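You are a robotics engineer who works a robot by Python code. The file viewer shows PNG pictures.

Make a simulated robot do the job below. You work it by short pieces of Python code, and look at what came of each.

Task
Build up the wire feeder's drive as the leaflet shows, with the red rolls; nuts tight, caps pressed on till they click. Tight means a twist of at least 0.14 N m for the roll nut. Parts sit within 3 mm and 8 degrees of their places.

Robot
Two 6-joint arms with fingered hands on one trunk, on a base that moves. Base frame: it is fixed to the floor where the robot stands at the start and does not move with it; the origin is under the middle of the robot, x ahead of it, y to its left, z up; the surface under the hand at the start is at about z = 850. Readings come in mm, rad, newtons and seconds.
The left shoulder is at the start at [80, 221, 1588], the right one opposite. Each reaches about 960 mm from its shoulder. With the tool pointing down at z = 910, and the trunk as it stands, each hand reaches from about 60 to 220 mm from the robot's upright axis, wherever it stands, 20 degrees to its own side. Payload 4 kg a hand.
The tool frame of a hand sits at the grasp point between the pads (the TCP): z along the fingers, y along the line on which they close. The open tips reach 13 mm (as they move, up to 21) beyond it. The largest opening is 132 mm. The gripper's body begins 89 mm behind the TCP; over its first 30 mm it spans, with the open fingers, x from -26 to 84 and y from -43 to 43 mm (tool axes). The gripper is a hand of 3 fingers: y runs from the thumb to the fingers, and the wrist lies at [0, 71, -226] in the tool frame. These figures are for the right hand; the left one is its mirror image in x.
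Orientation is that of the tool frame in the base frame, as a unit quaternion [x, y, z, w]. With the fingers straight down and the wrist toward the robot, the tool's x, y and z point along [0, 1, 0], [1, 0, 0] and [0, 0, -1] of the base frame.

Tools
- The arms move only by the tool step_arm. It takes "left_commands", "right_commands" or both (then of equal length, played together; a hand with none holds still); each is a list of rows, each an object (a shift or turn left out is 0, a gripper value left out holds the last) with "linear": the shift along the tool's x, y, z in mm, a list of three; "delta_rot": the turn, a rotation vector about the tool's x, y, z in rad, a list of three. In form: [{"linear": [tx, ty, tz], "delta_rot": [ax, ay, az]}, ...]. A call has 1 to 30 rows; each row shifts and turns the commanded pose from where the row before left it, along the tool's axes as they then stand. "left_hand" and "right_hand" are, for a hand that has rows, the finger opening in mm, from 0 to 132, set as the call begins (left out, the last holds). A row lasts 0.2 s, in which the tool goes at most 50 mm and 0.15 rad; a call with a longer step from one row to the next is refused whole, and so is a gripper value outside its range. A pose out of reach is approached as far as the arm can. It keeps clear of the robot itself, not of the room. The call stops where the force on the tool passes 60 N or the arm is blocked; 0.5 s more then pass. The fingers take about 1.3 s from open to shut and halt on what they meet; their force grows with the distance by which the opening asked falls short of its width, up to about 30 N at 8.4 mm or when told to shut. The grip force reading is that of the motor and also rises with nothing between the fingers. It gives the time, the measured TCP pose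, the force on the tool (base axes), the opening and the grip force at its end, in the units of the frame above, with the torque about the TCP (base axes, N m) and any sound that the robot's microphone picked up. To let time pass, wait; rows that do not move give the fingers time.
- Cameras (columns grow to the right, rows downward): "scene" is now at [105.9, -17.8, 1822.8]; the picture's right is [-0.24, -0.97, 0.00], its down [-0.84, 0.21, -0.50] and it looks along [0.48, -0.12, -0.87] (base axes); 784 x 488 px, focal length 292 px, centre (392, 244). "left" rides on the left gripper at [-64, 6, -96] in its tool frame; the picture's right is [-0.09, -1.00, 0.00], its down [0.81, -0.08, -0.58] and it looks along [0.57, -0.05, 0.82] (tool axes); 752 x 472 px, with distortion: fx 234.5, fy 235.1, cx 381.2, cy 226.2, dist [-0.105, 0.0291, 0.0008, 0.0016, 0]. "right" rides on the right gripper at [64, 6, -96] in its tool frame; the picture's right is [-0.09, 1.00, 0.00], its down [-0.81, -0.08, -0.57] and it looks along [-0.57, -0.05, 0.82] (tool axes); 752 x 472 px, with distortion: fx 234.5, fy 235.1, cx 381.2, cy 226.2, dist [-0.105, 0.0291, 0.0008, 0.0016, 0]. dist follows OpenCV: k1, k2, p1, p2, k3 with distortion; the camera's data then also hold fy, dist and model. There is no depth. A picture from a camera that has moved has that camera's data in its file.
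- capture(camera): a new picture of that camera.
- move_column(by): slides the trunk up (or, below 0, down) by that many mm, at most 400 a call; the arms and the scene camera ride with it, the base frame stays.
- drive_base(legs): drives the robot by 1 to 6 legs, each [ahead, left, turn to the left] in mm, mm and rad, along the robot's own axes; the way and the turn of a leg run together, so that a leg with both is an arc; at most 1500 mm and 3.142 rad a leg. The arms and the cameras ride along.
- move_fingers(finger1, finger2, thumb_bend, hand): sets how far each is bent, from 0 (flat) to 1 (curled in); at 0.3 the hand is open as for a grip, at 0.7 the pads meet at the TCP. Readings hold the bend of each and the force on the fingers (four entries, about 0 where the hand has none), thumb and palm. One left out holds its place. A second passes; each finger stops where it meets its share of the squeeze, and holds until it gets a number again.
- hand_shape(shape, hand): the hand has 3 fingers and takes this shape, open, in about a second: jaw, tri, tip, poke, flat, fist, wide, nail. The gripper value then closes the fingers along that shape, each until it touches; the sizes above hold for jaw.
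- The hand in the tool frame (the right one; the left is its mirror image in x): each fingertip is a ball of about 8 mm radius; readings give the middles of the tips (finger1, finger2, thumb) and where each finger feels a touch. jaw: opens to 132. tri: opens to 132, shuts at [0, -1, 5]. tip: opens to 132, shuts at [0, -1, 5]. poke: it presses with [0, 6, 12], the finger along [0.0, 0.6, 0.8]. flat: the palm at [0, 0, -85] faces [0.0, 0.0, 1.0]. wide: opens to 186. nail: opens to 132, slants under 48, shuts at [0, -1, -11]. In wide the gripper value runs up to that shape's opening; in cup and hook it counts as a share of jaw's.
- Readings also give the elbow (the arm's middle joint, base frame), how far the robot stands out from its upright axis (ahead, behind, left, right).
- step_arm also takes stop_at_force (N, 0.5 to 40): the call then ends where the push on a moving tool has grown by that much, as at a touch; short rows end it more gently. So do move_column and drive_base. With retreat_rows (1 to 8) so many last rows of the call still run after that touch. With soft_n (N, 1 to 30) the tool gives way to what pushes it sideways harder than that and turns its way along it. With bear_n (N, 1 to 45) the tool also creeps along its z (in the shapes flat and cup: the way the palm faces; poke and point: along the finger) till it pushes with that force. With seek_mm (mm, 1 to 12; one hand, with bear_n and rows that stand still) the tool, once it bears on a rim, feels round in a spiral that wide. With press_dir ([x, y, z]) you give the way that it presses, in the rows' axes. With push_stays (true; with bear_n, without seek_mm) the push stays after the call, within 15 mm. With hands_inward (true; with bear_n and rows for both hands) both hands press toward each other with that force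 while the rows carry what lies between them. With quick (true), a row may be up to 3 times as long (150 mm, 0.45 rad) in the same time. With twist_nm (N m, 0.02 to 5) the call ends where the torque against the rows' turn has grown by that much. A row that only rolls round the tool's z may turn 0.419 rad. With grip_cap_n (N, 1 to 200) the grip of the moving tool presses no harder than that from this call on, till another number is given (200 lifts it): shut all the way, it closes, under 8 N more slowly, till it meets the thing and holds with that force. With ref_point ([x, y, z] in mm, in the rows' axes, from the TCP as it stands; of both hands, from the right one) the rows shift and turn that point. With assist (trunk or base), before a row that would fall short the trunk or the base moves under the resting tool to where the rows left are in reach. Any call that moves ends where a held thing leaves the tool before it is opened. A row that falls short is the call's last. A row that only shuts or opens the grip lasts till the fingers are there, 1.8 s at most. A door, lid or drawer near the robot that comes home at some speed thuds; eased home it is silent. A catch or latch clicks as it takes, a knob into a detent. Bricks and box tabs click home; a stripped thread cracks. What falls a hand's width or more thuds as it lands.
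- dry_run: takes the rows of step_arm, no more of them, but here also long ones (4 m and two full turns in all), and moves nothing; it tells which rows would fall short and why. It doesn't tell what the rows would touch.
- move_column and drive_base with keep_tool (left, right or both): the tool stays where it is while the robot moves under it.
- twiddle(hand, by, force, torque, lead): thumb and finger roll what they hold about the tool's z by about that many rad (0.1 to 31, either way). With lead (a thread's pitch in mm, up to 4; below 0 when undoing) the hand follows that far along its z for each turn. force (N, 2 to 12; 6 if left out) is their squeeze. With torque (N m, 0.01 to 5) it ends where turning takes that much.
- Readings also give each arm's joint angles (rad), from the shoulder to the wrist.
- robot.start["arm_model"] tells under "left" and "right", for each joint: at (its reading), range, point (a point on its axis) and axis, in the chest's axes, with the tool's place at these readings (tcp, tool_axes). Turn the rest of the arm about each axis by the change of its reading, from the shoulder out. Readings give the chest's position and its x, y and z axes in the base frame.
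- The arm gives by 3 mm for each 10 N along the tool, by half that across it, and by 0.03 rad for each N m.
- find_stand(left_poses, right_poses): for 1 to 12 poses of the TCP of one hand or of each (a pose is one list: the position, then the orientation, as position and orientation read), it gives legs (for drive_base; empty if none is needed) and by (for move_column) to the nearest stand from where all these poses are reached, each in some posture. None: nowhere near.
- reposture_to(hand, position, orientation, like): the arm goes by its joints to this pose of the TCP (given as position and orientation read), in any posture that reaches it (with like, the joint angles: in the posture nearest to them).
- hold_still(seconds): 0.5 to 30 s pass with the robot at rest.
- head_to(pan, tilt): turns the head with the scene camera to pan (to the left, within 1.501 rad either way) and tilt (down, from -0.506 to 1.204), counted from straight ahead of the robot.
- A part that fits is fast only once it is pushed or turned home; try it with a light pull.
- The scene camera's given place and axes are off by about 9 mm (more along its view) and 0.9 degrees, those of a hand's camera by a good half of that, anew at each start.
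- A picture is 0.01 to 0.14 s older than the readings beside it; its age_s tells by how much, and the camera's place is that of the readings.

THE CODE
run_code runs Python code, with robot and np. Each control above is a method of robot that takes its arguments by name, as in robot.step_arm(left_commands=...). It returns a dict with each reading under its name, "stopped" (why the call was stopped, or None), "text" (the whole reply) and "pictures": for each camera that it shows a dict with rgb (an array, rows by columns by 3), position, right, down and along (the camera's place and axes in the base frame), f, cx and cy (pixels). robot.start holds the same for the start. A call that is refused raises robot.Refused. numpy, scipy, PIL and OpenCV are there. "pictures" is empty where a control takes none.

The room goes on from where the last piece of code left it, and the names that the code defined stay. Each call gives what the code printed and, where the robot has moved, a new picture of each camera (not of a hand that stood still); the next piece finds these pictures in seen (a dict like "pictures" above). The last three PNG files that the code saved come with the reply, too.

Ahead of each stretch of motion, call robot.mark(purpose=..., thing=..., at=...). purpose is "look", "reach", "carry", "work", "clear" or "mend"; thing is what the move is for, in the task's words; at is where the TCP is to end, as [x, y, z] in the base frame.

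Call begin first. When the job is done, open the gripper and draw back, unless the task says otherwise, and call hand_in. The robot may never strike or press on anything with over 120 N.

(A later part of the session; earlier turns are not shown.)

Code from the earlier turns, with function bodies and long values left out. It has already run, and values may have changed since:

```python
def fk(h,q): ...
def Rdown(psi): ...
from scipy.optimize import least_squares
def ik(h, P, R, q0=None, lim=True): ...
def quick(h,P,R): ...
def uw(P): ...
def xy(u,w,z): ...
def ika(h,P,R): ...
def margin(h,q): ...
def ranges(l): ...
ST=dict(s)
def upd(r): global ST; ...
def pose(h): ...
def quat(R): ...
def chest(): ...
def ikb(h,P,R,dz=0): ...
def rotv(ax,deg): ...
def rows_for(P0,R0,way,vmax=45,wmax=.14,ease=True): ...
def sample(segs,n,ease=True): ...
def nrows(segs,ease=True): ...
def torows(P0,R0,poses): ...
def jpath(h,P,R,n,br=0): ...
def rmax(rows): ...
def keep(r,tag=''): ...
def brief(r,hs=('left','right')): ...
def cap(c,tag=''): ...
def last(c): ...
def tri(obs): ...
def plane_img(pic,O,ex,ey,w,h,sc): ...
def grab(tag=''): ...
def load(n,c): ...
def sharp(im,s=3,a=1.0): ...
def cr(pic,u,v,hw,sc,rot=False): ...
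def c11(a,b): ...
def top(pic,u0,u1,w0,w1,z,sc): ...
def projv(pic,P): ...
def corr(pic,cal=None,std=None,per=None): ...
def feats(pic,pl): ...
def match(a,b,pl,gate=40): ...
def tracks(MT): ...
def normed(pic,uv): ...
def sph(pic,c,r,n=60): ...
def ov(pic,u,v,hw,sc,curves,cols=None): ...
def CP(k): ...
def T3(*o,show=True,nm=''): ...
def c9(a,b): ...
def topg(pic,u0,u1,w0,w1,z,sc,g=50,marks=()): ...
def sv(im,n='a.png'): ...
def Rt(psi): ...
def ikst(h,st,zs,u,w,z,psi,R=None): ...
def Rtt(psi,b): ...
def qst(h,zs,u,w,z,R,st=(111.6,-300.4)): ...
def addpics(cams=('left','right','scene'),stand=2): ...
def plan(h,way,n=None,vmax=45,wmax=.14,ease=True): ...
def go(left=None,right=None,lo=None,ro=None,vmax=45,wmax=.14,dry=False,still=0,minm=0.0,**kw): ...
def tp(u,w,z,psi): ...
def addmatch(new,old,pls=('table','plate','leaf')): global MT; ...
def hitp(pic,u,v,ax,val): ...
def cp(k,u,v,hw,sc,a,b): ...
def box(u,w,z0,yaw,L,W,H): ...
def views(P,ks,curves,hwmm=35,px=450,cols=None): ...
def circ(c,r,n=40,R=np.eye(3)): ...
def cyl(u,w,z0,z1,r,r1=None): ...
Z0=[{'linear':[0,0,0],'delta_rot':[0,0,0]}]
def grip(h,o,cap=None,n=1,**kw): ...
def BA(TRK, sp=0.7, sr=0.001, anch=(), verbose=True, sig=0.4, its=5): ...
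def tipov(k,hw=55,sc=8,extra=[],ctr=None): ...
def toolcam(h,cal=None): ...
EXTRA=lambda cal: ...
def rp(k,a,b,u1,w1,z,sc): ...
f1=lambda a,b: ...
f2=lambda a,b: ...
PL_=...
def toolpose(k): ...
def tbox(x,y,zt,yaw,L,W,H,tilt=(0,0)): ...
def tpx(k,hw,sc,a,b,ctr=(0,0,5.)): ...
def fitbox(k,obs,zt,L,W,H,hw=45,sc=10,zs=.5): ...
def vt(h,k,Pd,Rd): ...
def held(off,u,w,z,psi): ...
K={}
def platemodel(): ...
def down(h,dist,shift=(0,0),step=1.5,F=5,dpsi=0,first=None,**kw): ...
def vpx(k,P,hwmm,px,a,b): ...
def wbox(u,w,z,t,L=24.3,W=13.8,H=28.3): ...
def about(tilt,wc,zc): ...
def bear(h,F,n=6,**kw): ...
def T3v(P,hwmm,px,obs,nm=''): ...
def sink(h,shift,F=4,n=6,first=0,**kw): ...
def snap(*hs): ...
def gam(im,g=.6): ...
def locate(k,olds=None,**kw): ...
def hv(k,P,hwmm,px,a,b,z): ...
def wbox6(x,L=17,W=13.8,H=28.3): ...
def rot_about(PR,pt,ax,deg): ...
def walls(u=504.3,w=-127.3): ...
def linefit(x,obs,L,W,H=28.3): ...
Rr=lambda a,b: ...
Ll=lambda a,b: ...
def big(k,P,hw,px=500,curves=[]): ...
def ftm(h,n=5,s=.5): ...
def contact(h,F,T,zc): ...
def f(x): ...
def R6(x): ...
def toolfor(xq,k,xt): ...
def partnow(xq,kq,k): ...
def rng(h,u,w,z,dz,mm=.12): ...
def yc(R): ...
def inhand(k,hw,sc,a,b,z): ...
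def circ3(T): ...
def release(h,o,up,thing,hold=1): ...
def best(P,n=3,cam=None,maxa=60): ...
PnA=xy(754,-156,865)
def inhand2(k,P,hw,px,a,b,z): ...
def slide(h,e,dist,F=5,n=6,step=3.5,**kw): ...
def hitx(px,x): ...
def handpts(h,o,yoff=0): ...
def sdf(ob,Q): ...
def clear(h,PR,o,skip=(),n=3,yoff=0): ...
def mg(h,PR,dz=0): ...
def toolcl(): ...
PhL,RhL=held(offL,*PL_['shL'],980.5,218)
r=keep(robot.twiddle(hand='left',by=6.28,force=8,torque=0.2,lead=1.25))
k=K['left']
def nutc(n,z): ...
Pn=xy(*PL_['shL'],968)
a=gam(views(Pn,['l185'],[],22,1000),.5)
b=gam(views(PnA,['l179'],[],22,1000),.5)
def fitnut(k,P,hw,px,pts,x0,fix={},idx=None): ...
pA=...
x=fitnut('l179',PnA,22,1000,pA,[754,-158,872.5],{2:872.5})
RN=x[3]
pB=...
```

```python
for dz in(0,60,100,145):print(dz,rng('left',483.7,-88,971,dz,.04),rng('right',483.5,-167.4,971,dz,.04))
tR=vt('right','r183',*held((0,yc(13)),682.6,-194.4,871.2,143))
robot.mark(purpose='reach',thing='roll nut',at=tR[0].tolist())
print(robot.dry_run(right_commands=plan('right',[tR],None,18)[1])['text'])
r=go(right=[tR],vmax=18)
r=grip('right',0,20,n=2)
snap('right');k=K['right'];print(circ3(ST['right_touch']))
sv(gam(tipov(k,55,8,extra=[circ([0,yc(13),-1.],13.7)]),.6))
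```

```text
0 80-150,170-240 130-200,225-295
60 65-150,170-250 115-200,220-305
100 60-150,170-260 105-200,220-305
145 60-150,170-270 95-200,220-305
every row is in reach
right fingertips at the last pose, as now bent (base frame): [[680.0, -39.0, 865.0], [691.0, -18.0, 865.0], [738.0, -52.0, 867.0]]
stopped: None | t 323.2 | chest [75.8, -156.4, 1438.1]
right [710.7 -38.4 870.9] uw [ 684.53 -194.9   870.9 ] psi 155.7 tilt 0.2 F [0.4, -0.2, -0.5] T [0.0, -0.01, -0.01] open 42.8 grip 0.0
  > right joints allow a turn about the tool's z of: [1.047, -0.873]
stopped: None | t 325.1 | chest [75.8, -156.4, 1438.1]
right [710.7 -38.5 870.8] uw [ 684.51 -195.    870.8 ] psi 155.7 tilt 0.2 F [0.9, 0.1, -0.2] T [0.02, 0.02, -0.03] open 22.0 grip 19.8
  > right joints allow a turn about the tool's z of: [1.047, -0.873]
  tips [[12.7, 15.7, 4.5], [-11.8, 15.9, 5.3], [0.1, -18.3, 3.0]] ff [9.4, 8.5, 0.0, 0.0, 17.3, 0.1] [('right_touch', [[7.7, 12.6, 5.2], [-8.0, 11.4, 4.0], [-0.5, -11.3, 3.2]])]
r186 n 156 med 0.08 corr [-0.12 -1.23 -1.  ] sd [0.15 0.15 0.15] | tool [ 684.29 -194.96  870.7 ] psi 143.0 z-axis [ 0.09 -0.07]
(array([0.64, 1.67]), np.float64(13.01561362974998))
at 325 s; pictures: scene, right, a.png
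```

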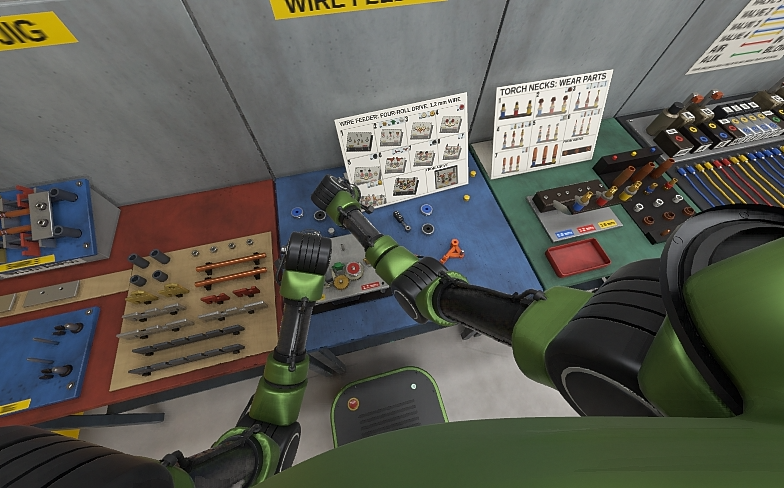

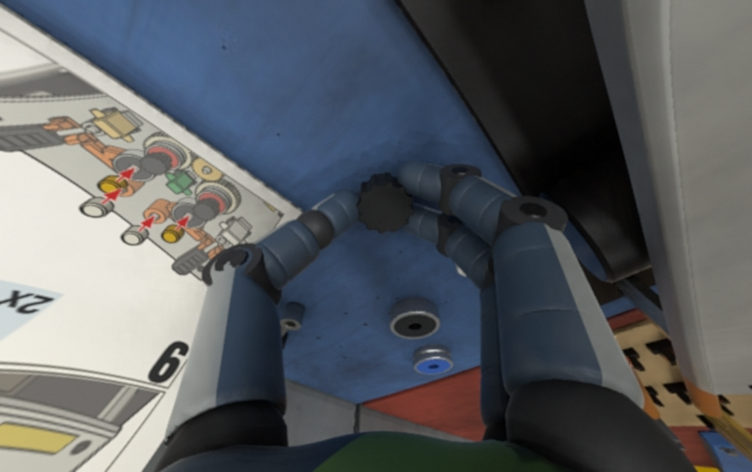

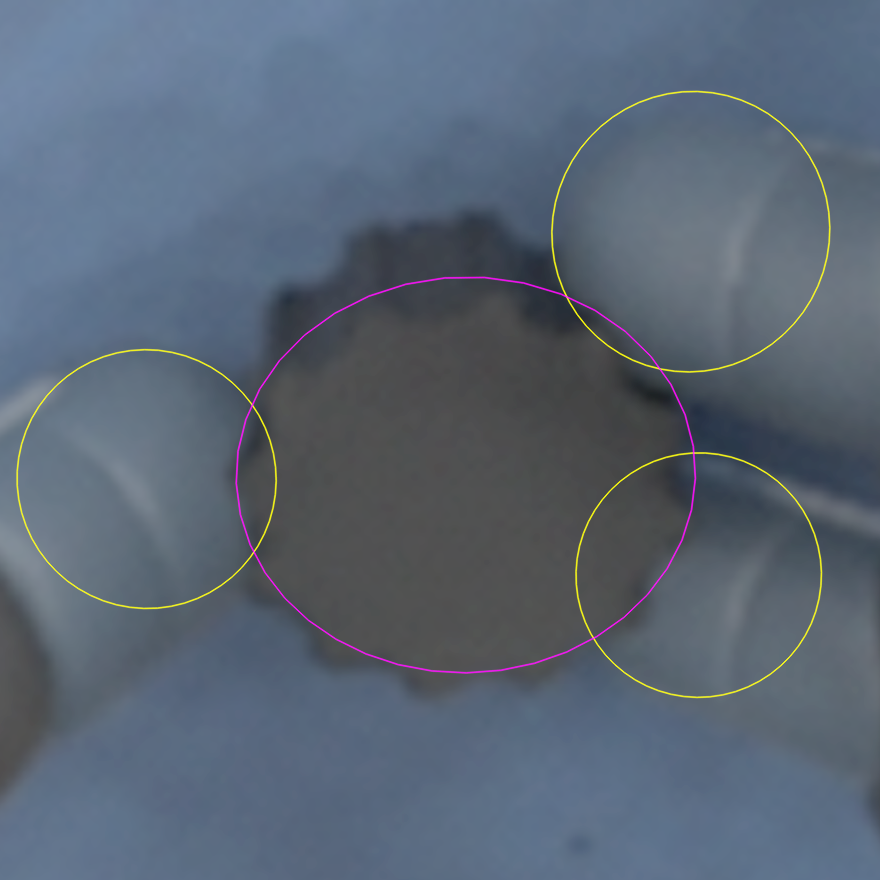

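```python
offR=inhand(k,55,8,459,509,-1.8);print(offR)
robot.mark(purpose='carry',thing='roll nut',at=xy(490,-335,1005).tolist())
r=keep(robot.move_column(by=140,keep_tool='left'));brief(r)
snap('left')
Pv,Rv=toolpose(K['left']);P,R=pose('left');dL=P-Pv
def nutpose(h,n,z,psi,d,off=(0,.6)):
    Pq,Rq=held(off,*PL_[n],z,psi);return Pq+d,Rq
WL=[nutpose('left','shL',972,p_,dL) for p_ in(205,225,245,265)]
WR=[tp(600,-290,1015,152),tp(492,-340,1005,172)]
go(left=WL,right=WR,dry=True)
```

```text
[-0.94  1.05 -1.8 ]
stopped: None | t 327.8 | chest [76.8, -156.9, 1578.6]
left [492.3  21.4 970. ] uw [484.81 -88.2  970.  ] psi -158.7 tilt 0.3 F [0.3, 0.3, -0.1] T [0.0, 0.02, 0.0] open 28.3 grip 0.1
right [ 711.2  -38.8 1010.2] uw [ 684.93 -195.4  1010.2 ] psi 155.7 tilt 0.2 F [0.6, 0.1, -0.7] T [-0.01, 0.01, -0.03] open 22.1 grip 20.0
l187 n 416 med 0.12 corr [ 0.63  1.05 -0.94] sd [0.09 0.06 0.13] | tool [485.34 -89.17 970.33] psi 188.5 z-axis [ 0.1  -0.04]
left n 11 margins [0.64 0.78 0.71 0.62 0.53 0.44 0.36 0.27 0.19 0.13 0.1 ] q7 -1.28
right n 11 margins [0.74 0.73 0.73 0.73 0.72 0.64 0.55 0.45 0.35 0.27 0.23] q7 -2.77
every row is in reach
left fingertips at the last pose, as now bent (base frame): [[482.0, -2.0, 966.0], [506.0, 2.0, 966.0], [488.0, 47.0, 968.0]]
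right fingertips at the last pose, as now bent (base frame): [[541.0, -237.0, 999.0], [539.0, -213.0, 999.0], [573.0, -222.0, 1002.0]]
at 328 s; pictures: scene, right
```

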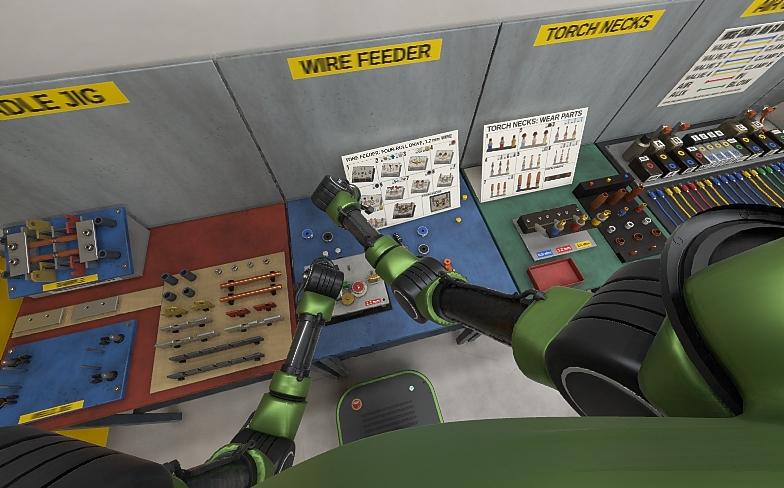

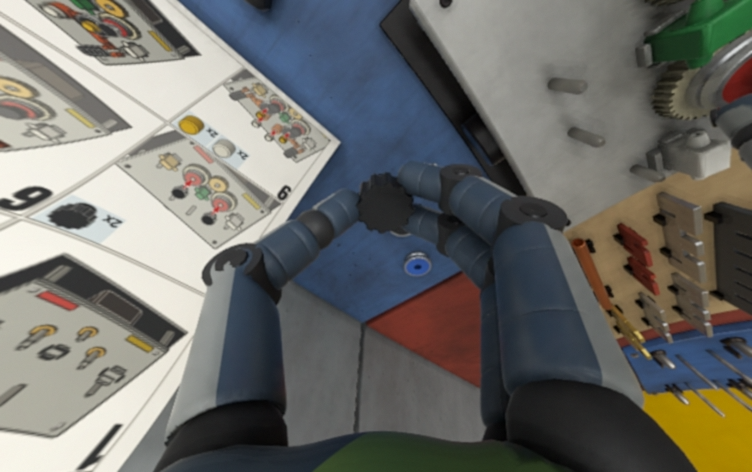

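```python
robot.mark(purpose='work',thing='roll nut',at=WL[-1][0].tolist())
r=go(left=WL,right=WR,lo=33)
snap('left','right')
sv(np.hstack([gam(views(Pn,[K['left']],[],22,900),.5),gam(views(Pn,[K['right']],[],40,900),.5)]))
```

```text
stopped: None | t 330.6 | chest [75.0, -158.6, 1578.6]
left [491.6  22.9 971.1] uw [484.46 -86.58 971.1 ] psi -82.3 tilt 0.0 F [-0.1, -0.3, 0.2] T [0.02, 0.0, 0.02] open 33.8 grip 0.0
right [ 555.1 -223.  1004. ] uw [ 491.9  -340.44 1004.  ] psi -175.2 tilt 0.2 F [0.4, 0.5, 0.8] T [0.0, 0.01, 0.02] open 21.4 grip 19.4
  > left joints allow a turn about the tool's z of: [1.745, -0.175]
  > right joints allow a turn about the tool's z of: [1.571, -0.175]
l188 n 298 med 0.15 corr [-0.33 -0.08 -1.63] sd [0.07 0.12 0.15] | tool [483.96 -88.22 971.61] psi 265.0 z-axis [ 0.13 -0.06]
r188 n 168 med 0.11 corr [-1.24  0.54 -0.72] sd [0.35 0.21 0.34] | tool [ 492.31 -339.8  1004.48] psi 171.9 z-axis [-0.28  0.06]
at 331 s; pictures: scene, right, left, a.png
```

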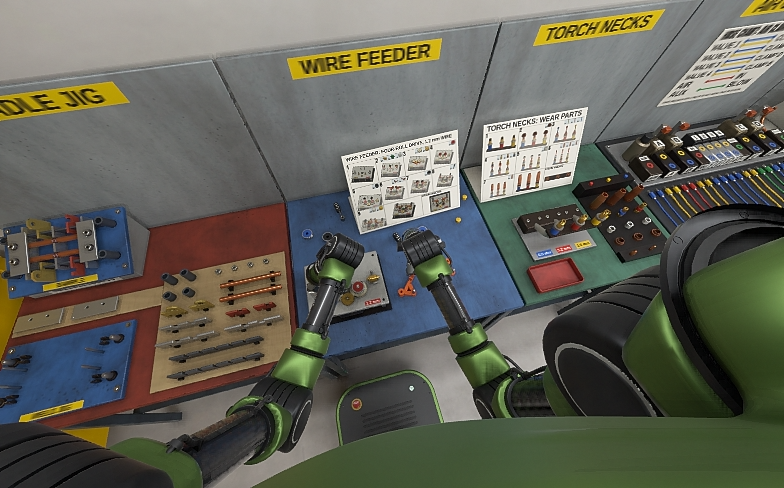

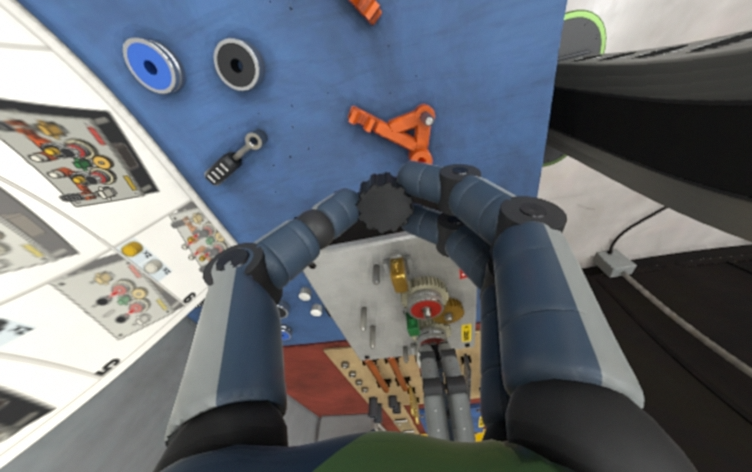

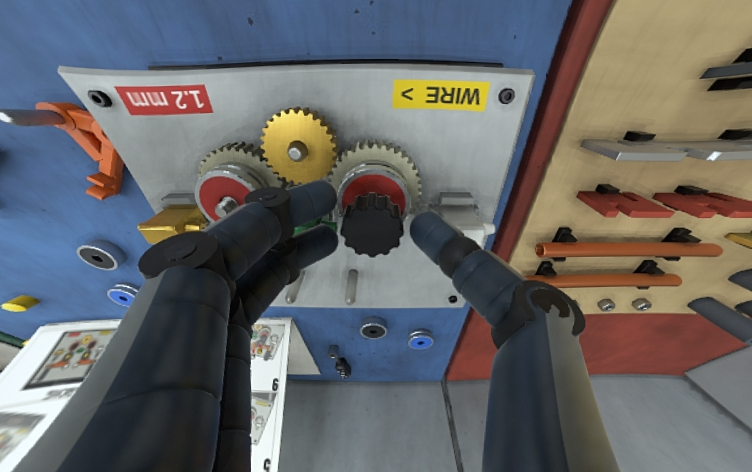

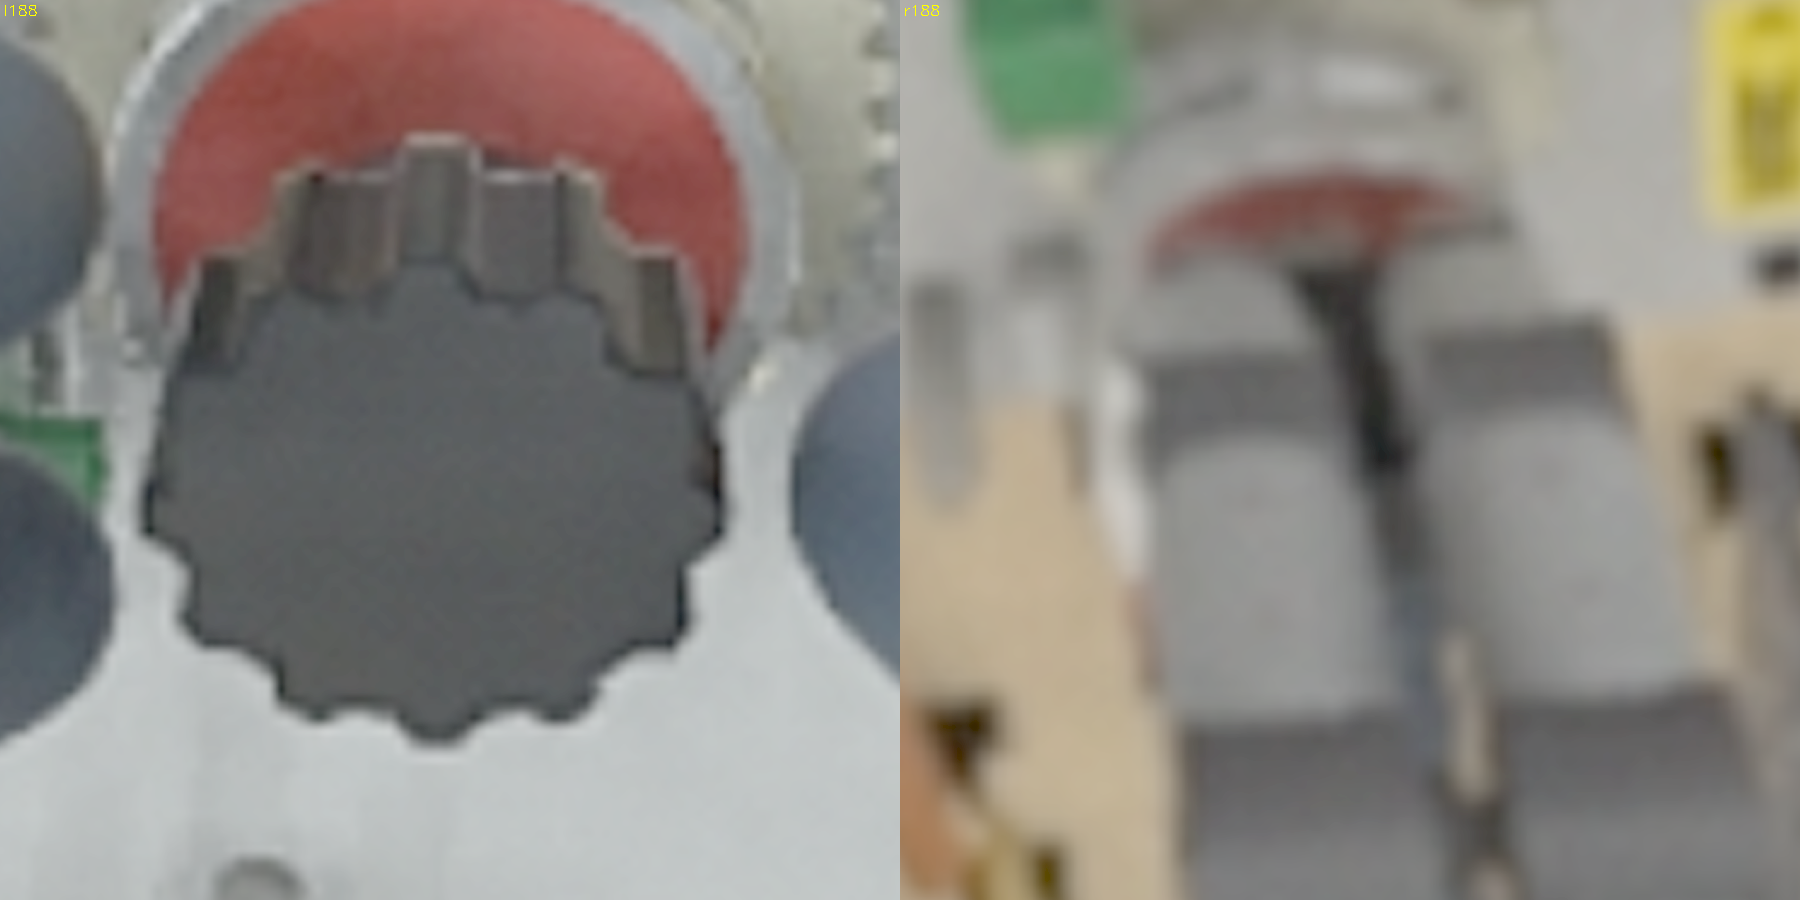

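```python
pC=[(436,260),(580,292),(682,385),(720,522),(678,635),(575,715),(437,742),(297,712),(193,632),(148,522),(175,388),(285,293)]
x1=fitnut('l188',Pn,22,900,pC,[484,-88,974],{3:RN});x2=fitnut('l185',Pn,22,1000,pB,[484,-88,974],{3:RN})
T3(('l188',*projv(CP('l188'),xy(*x1[:3]))[0]),('l185',*projv(CP('l185'),xy(*x2[:3]))[0]))
```

```text
l188 [484.26 -88.66 972.79  13.75 539.77] rms 0.5948311797346347
l185 [484.11 -89.27 973.36  13.75 119.45] rms 0.509296685801713
 [483.88 -88.79 973.67] [0.27, 0.27]
at 331 s; pictures: none, as the robot has not moved
```

```python
def roll(a,n):
    w_=np.ones(n);w_[0]=w_[-1]=.7;w_=w_/w_.sum()
    return [{'linear':[0,0,0],'delta_rot':[0,0,float(a*x)]} for x in w_]
def fwd(h,deg,n=5,cap=8,F=4,tw=.2,**kw):
    a={h+'_commands':Z0+roll(np.radians(deg),n),h+'_hand':0}
    if F:a['bear_n']=F
    r=keep(robot.step_arm(**a,grip_cap_n=cap,twist_nm=tw,**kw));brief(r,(h,));return r
r=fwd('left',92)
snap('left');k=K['left'];print(ST['left_finger forces'],ST['left_touch'])
sv(np.hstack([gam(views(Pn,[K['left']],[circ(xy(483.9,-88.8,973.7),13.75)],22,900),.5)]))
```

```text
stopped: None | t 333.6 | chest [74.3, -159.1, 1578.4]
left [492.6  21.3 969.8] uw [485.08 -88.36 969.8 ] psi -174.6 tilt 0.2 F [1.3, -0.2, 3.0] T [0.04, -0.02, 0.01] open 20.1 grip 7.8
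  > left joints allow a turn about the tool's z of: [0.0, -1.745]
l189 n 548 med 0.09 corr [ 0.26 -0.38 -0.1 ] sd [0.1  0.07 0.11] | tool [484.89 -88.31 970.42] psi 172.7 z-axis [-0.21  0.18]
[4.0, 3.5, 0.0, 0.0, 8.7, 0.0] [[-8.0, 12.4, 5.5], [9.0, 12.3, 4.5], [0.9, -11.5, 3.3]]
at 334 s; pictures: scene, left, a.png
```

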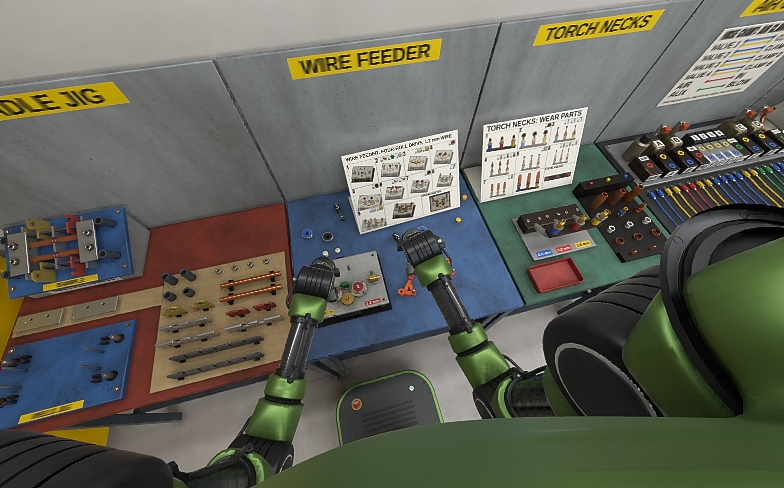

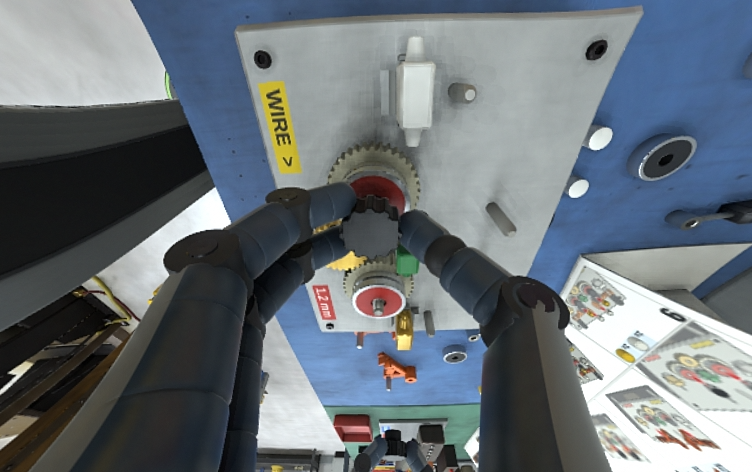

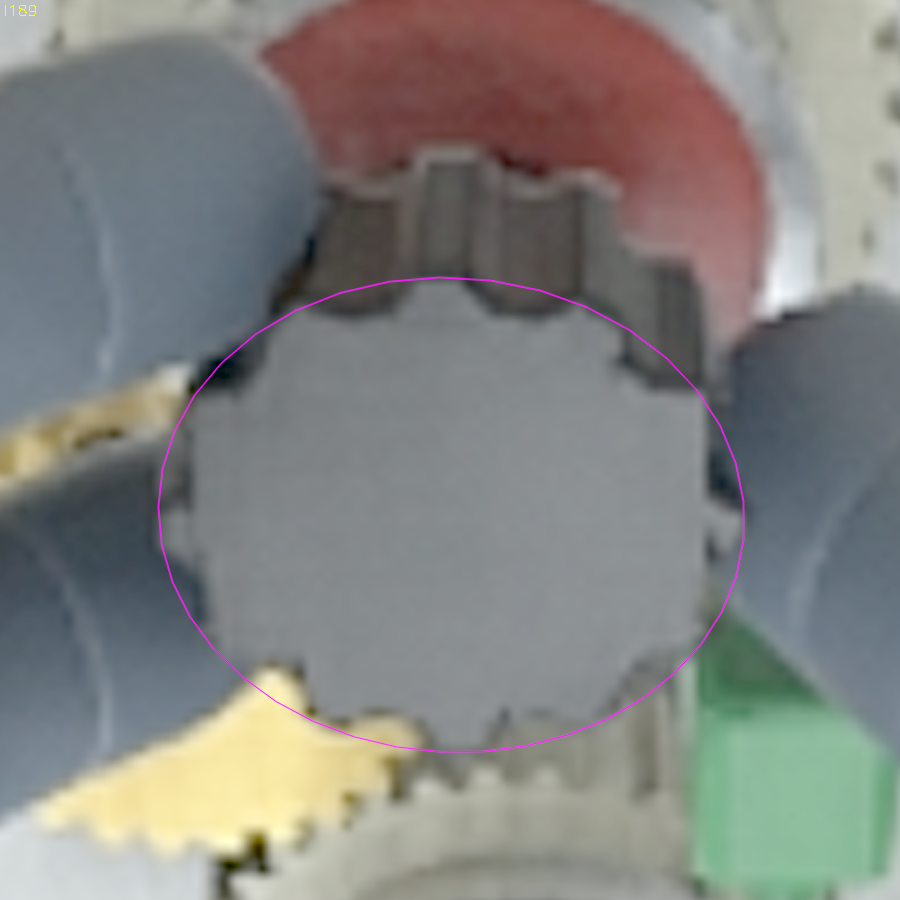

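```python
def back(h,deg,o=33,n=5,sh=None):
    P,R=pose(h);rows=list(Z0)
    if sh is not None: rows=rows+[{'linear':(R.T@np.array(sh)).tolist(),'delta_rot':[0,0,0]}]
    r=keep(robot.step_arm(**{h+'_commands':rows+roll(-np.radians(deg),n),h+'_hand':o}));return r
def psiof(h): R=pose(h)[1];return (np.degrees(np.arctan2(R[1,1],R[0,1]))-12.8)%360
def short(r,h): print('t',r['clock'],'uw',uw(pose(h)[0]),'psi %.1f'%psiof(h),'F',r[h+'_force'],'T',r[h+'_ft_torque'],'op',r[h+'_opening'],r['stopped'],[l for l in r['text'].split('\n') if 'sound' in l or 'heard' in l])
def fwd(h,deg,n=5,cap=8,F=4,tw=.2,**kw):
    a={h+'_commands':Z0+roll(np.radians(deg),n),h+'_hand':0}
    if F:a['bear_n']=F
    r=keep(robot.step_arm(**a,grip_cap_n=cap,twist_nm=tw,**kw));short(r,h);return r
for i in range(4):
    z=pose('left')[0][2]
    r=back('left',265-psiof('left'),sh=[0,0,970.8-z] if abs(970.8-z)>1.5 else None);short(r,'left')
    if i==3:break
    r=fwd('left',92)
    if r['stopped']:break
snap('left');k=K['left']
sv(np.hstack([gam(views(Pn,[k_],[circ(xy(483.9,-88.8,973.7),13.75)],22,900),.5) for k_ in('l188',k)]))
```

```text
t 336.1 uw [483.51 -86.68 967.6 ] psi 265.2 F [-0.3, -0.9, 0.1] T [0.03, -0.01, -0.02] op 32.4 None []
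t 339.1 uw [483.68 -88.66 967.  ] psi 173.0 F [1.6, -2.0, 3.0] T [0.01, -0.02, 0.05] op 18.9 None []
t 341.9 uw [485.06 -86.62 969.4 ] psi 265.2 F [0.5, -0.2, -0.7] T [0.0, -0.02, -0.02] op 31.8 None []
t 344.7 uw [485.   -89.17 968.5 ] psi 173.0 F [1.8, -2.2, 2.6] T [-0.04, -0.01, 0.05] op 19.4 None []
t 347.4 uw [483.89 -86.35 969.6 ] psi 264.9 F [-0.3, 0.2, -0.3] T [-0.02, 0.03, 0.03] op 31.3 None []
t 350.4 uw [484.26 -87.46 966.9 ] psi 173.0 F [2.1, -1.9, 2.9] T [0.01, 0.02, 0.02] op 19.8 None []
t 353.2 uw [483.81 -85.82 970.5 ] psi 265.1 F [-0.6, -0.2, -0.2] T [0.03, 0.0, 0.01] op 31.7 None []
l190 n 294 med 0.16 corr [ 0.43 -0.16 -1.33] sd [0.07 0.12 0.15] | tool [483.64 -87.14 969.69] psi 265.2 z-axis [ 0.29 -0.09]
at 353 s; pictures: scene, left, a.png
```

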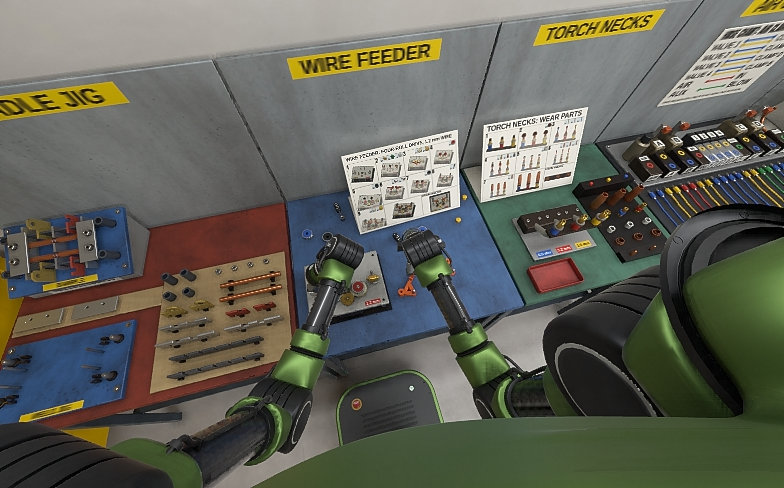

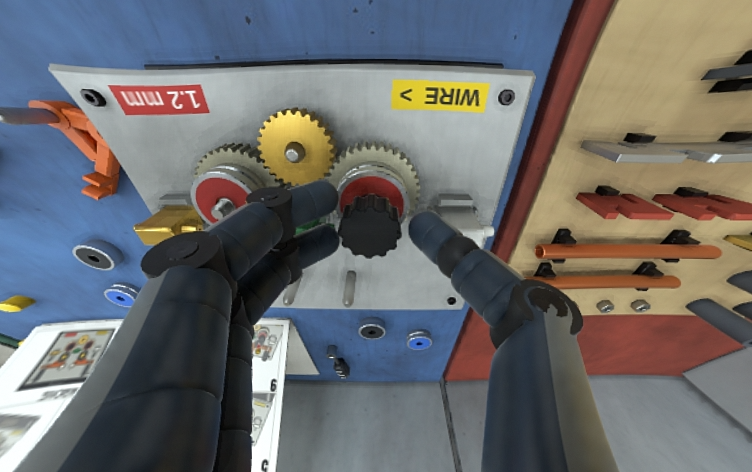

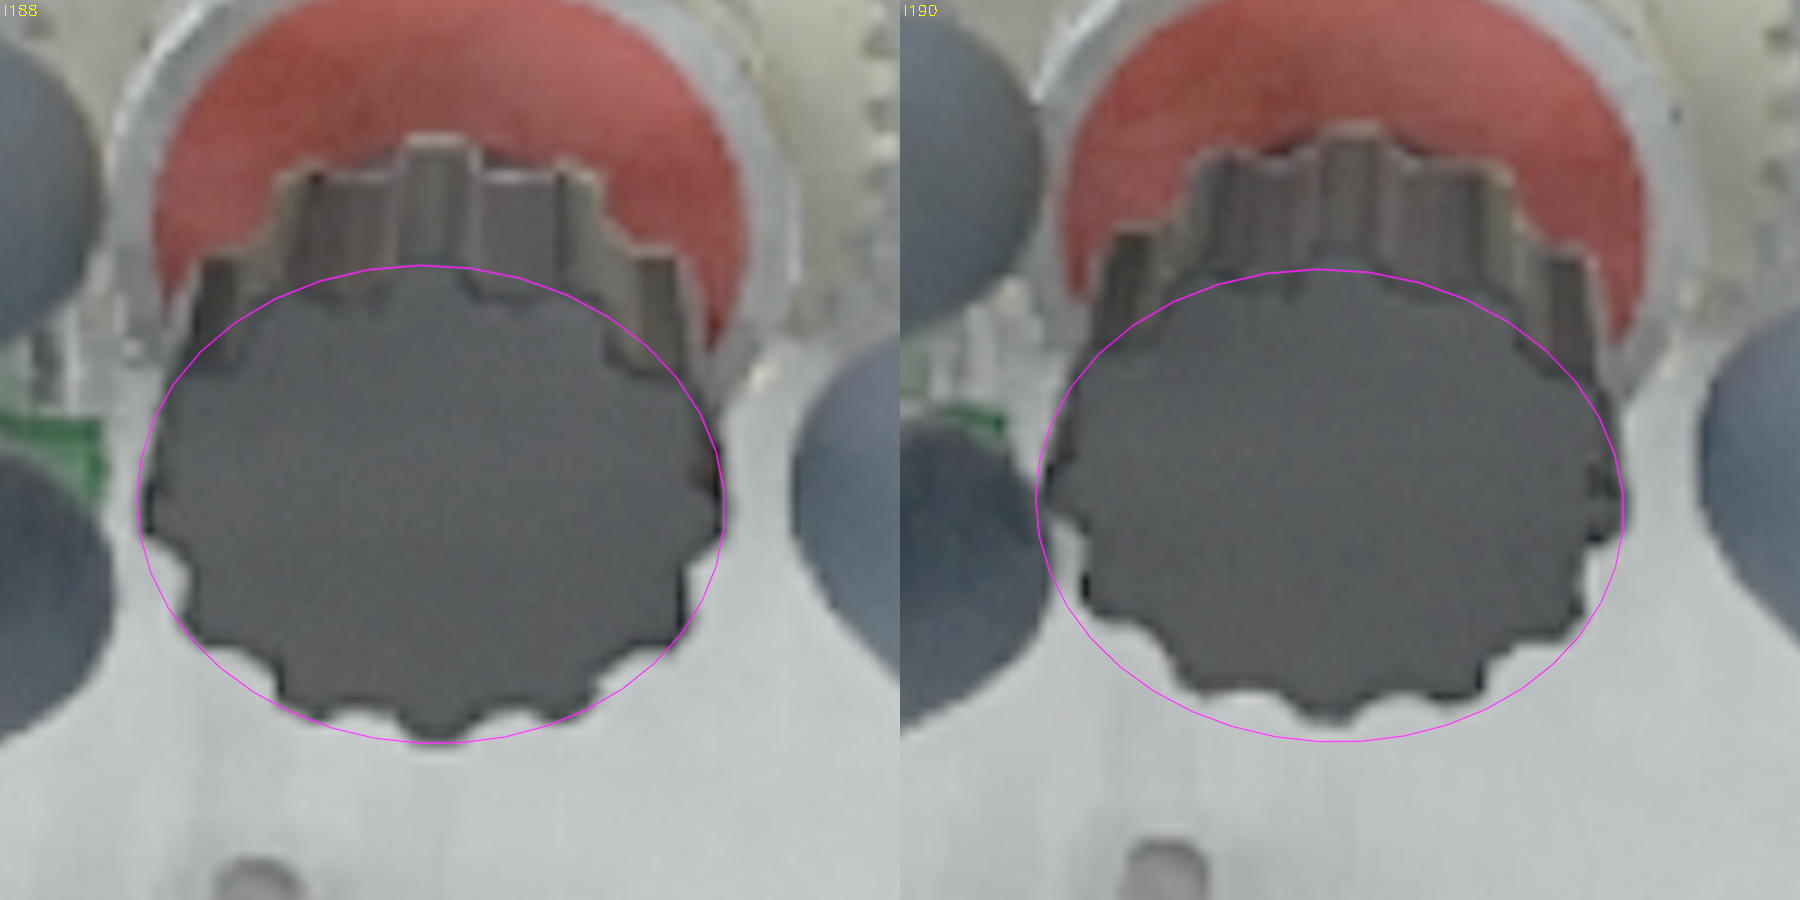

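```python
zt=969.3
for i in range(9):
    r=fwd('left',92,F=3)
    if r['stopped'] or abs(r['left_ft_torque'][2])>.11:break
    zt-=.5;z=pose('left')[0][2]
    r=back('left',265-psiof('left'),sh=[0,0,zt-z+.8] if zt-z>1.5 else None);short(r,'left')
print(i)
snap('left');k=K['left']
sv(np.hstack([gam(views(Pn,[k_],[circ(xy(483.9,-88.8,968.3),13.75)],22,900),.5) for k_ in(k,)]))
```

```text
t 356.2 uw [484.79 -88.3  968.1 ] psi 173.0 F [1.9, -1.5, 2.6] T [0.0, -0.01, 0.04] op 20.0 None []
t 358.7 uw [484.08 -85.06 967.6 ] psi 264.8 F [-0.1, -0.5, -0.1] T [0.0, 0.02, -0.01] op 33.1 None []
t 361.7 uw [486.17 -87.18 966.1 ] psi 172.8 F [4.6, -2.0, 2.0] T [-0.01, -0.01, 0.05] op 20.9 None []
t 364.3 uw [484.41 -86.78 966.5 ] psi 265.1 F [-0.5, 0.5, -0.3] T [0.0, -0.01, -0.03] op 32.8 None []
t 367.3 uw [484.12 -87.63 964.9 ] psi 173.5 F [1.5, -1.6, 3.0] T [0.01, 0.01, 0.07] op 22.0 None []
t 369.8 uw [483.56 -86.48 968.1 ] psi 264.7 F [1.0, -0.2, 0.2] T [0.01, 0.01, 0.0] op 34.2 None []
t 373.0 uw [484.28 -87.36 965.2 ] psi 172.5 F [2.7, -0.1, 2.6] T [-0.01, -0.04, 0.02] op 21.6 None []
t 375.6 uw [483.05 -86.47 967.6 ] psi 265.2 F [0.5, 0.4, 0.0] T [0.02, 0.03, 0.03] op 34.3 None []
t 378.6 uw [484.51 -88.13 965.3 ] psi 173.2 F [2.0, 0.6, 2.7] T [0.02, -0.04, 0.05] op 21.3 None []
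t 381.1 uw [483.01 -85.74 965.6 ] psi 264.9 F [-0.1, 0.3, -0.7] T [-0.01, 0.02, 0.02] op 32.8 None []
t 384.1 uw [485.05 -87.13 964.2 ] psi 173.1 F [3.6, 0.9, 2.9] T [0.01, -0.01, 0.05] op 20.3 None []
t 386.9 uw [483.44 -86.56 965.4 ] psi 264.9 F [-0.3, 0.2, -1.2] T [0.0, -0.01, -0.01] op 32.4 None []
t 389.9 uw [484.39 -87.8  965.  ] psi 173.0 F [4.1, 0.4, 0.7] T [0.01, -0.05, 0.02] op 19.6 None []
t 393.2 uw [483.86 -86.04 963.7 ] psi 264.8 F [0.9, 0.0, -0.7] T [-0.01, 0.0, -0.02] op 31.6 None []
t 396.2 uw [483.46 -87.79 961.9 ] psi 173.0 F [2.5, -1.5, 0.8] T [0.01, 0.0, 0.02] op 20.4 None []
t 399.0 uw [483.24 -85.18 965.7 ] psi 265.0 F [-0.2, 0.2, -0.2] T [0.01, 0.0, -0.02] op 32.5 None []
t 402.0 uw [485.32 -87.29 963.2 ] psi 173.0 F [2.3, -1.6, 2.2] T [-0.03, 0.0, 0.14] op 19.1 None []
8
l191 n 548 med 0.1 corr [0.2  0.13 0.21] sd [0.1  0.07 0.11] | tool [484.68 -87.4  963.95] psi 173.0 z-axis [-0.01  0.06]
at 402 s; pictures: scene, left, a.png
```

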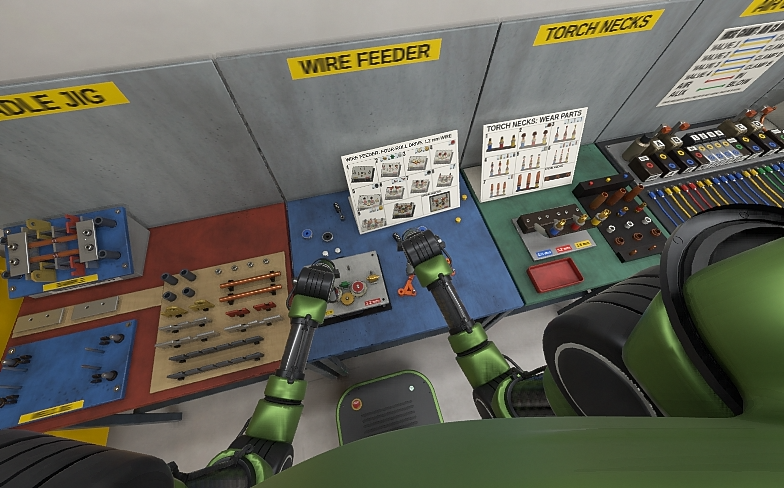

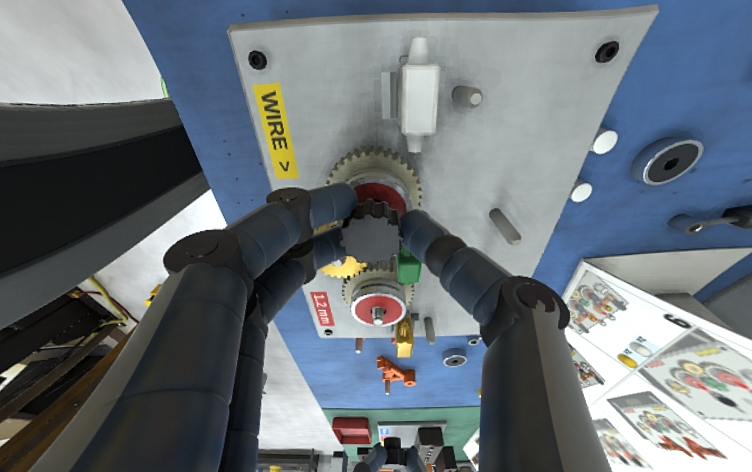

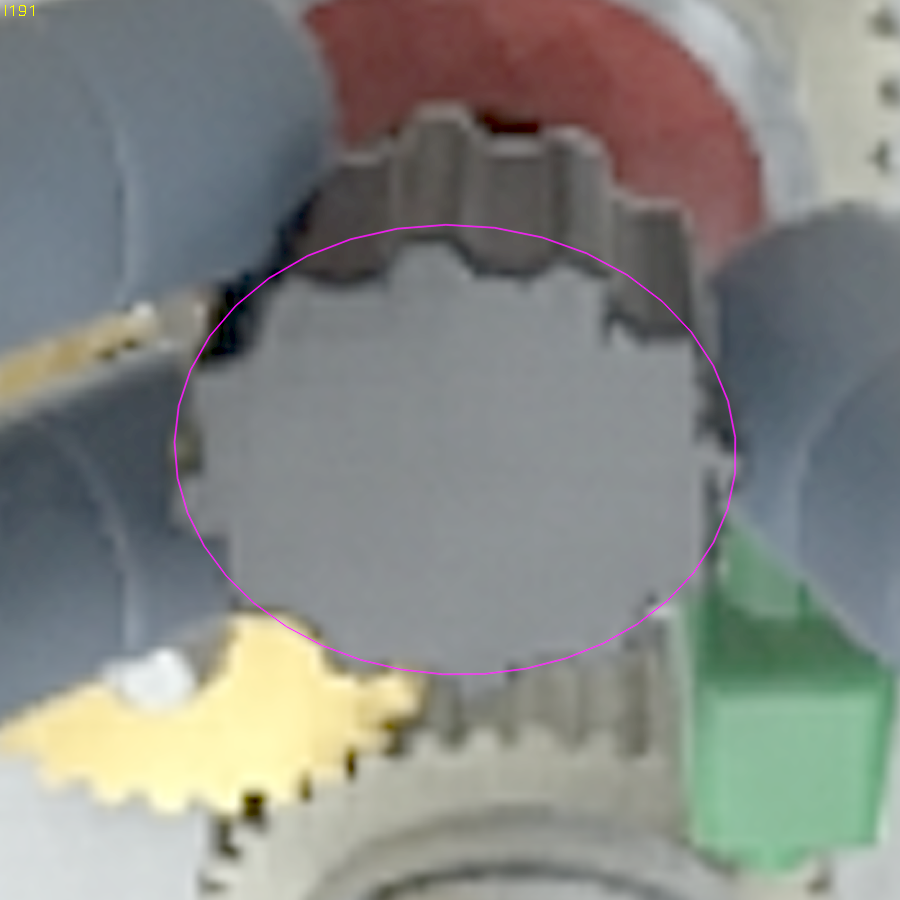

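```python
z=pose('left')[0][2]
r=back('left',55,n=3,sh=[0,0,966.8-z]);short(r,'left')
r=keep(robot.step_arm(left_commands=Z0+[{'linear':[0,0,0],'delta_rot':[0,0,.06]}]*15,left_hand=0,grip_cap_n=16,twist_nm=.22));short(r,'left');print(r['text'].split('head pan')[1])
F,T=ftm('left',3);print(F,T)
snap('left');k=K['left']
sv(np.hstack([gam(views(Pn,[k_],[circ(xy(483.9,-88.8,968.3),13.75)],22,900),.5) for k_ in(k,)]))
```

```text
t 404.4 uw [483.04 -85.13 966.8 ] psi 227.9 F [0.0, -0.5, -0.7] T [0.0, 0.02, 0.0] op 33.3 None []
t 407.6 uw [483.82 -86.23 966.1 ] psi 210.2 F [0.0, 2.4, 0.3] T [-0.01, 0.01, 0.13] op 19.3 stopped in row 7 (left hand): the torque grew by the amount asked; the commanded pose is now the measured one []
, tilt: [-0.243, 1.047]
stopped in row 7 (left hand): the torque grew by the amount asked; the commanded pose is now the measured one
[[ 0.15  0.73  0.16 -0.01  0.    0.12]
 [ 0.46  0.86  0.07  0.    0.    0.18]
 [ 0.3   0.78 -0.04 -0.04 -0.01  0.18]]
[[[-5.9, 11.1, 5.0], [9.4, 13.1, 5.4], [1.2, -12.3, 3.5]], [[-6.7, 10.6, 4.9], [9.5, 14.0, 5.8], [1.3, -12.0, 3.2]], [[-6.7, 11.3, 5.1], [9.4, 14.3, 4.6], [1.1, -12.0, 2.9]]]
[0.3  0.79 0.06] [-0.02 -0.    0.16]
l192 n 454 med 0.11 corr [-0.63  0.35 -0.63] sd [0.1  0.08 0.17] | tool [483.51 -85.51 966.09] psi 210.2 z-axis [-0.15  0.08]
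at 409 s; pictures: scene, left, a.png
```

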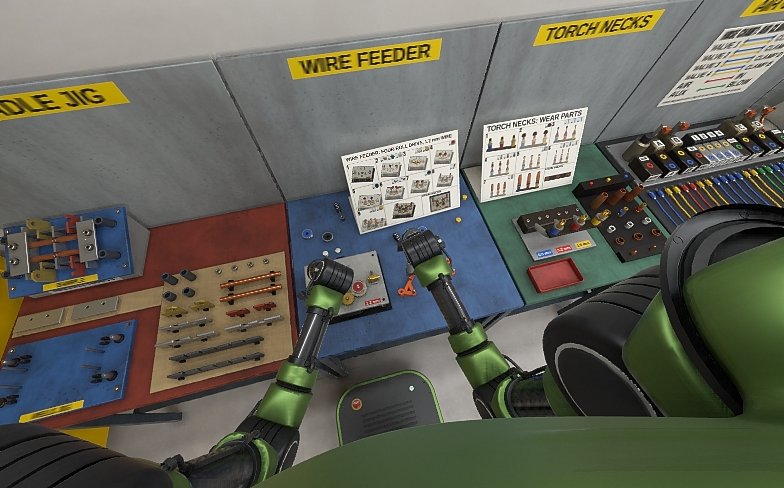

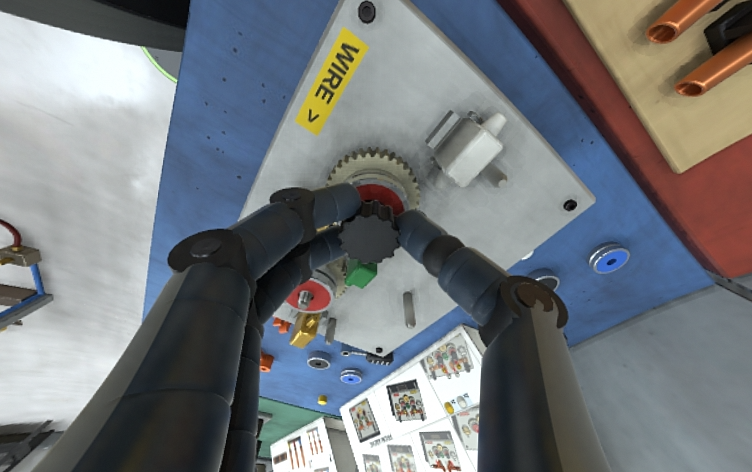

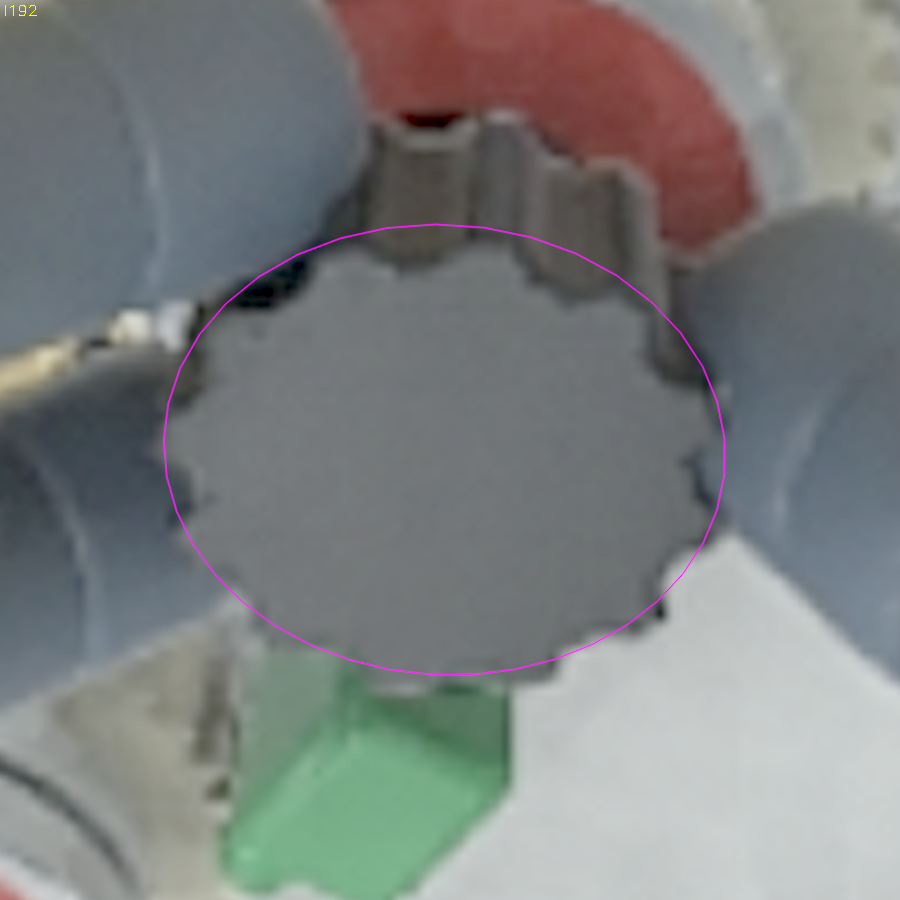

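```python
r=keep(robot.step_arm(left_commands=[{'linear':[0,0,0],'delta_rot':[0,0,.045]}]*2));short(r,'left')
F,T=ftm('left',3);print(F,T)
snap('left');k=K['left']
sv(np.hstack([gam(views(Pn,[k_],[circ(xy(483.9,-88.8,968.3),13.75)],22,900),.5) for k_ in('l192',k,)]))
```

```text
t 409.9 uw [484.18 -86.01 966.  ] psi 205.5 F [0.4, 1.8, -0.1] T [-0.07, 0.02, 0.24] op 19.2 None []
[[-0.28  0.73  0.82 -0.02  0.04  0.29]
 [ 0.53  0.86  1.66 -0.03  0.04  0.25]
 [ 0.76  1.26  1.08 -0.02  0.06  0.21]]
[[[-6.9, 10.7, 5.3], [8.6, 14.1, 4.9], [1.1, -11.8, 3.2]], [[-7.3, 11.8, 5.1], [8.4, 13.7, 5.0], [1.6, -11.5, 3.5]], [[-6.7, 10.8, 4.8], [8.9, 14.3, 4.4], [1.0, -11.9, 3.0]]]
[0.34 0.95 1.19] [-0.02  0.05  0.25]
l193 n 483 med 0.11 corr [ 1.05  0.77 -1.11] sd [0.09 0.07 0.13] | tool [483.95 -85.34 966.18] psi 205.3 z-axis [ 0.08 -0.04]
at 411 s; pictures: scene, left, a.png
```

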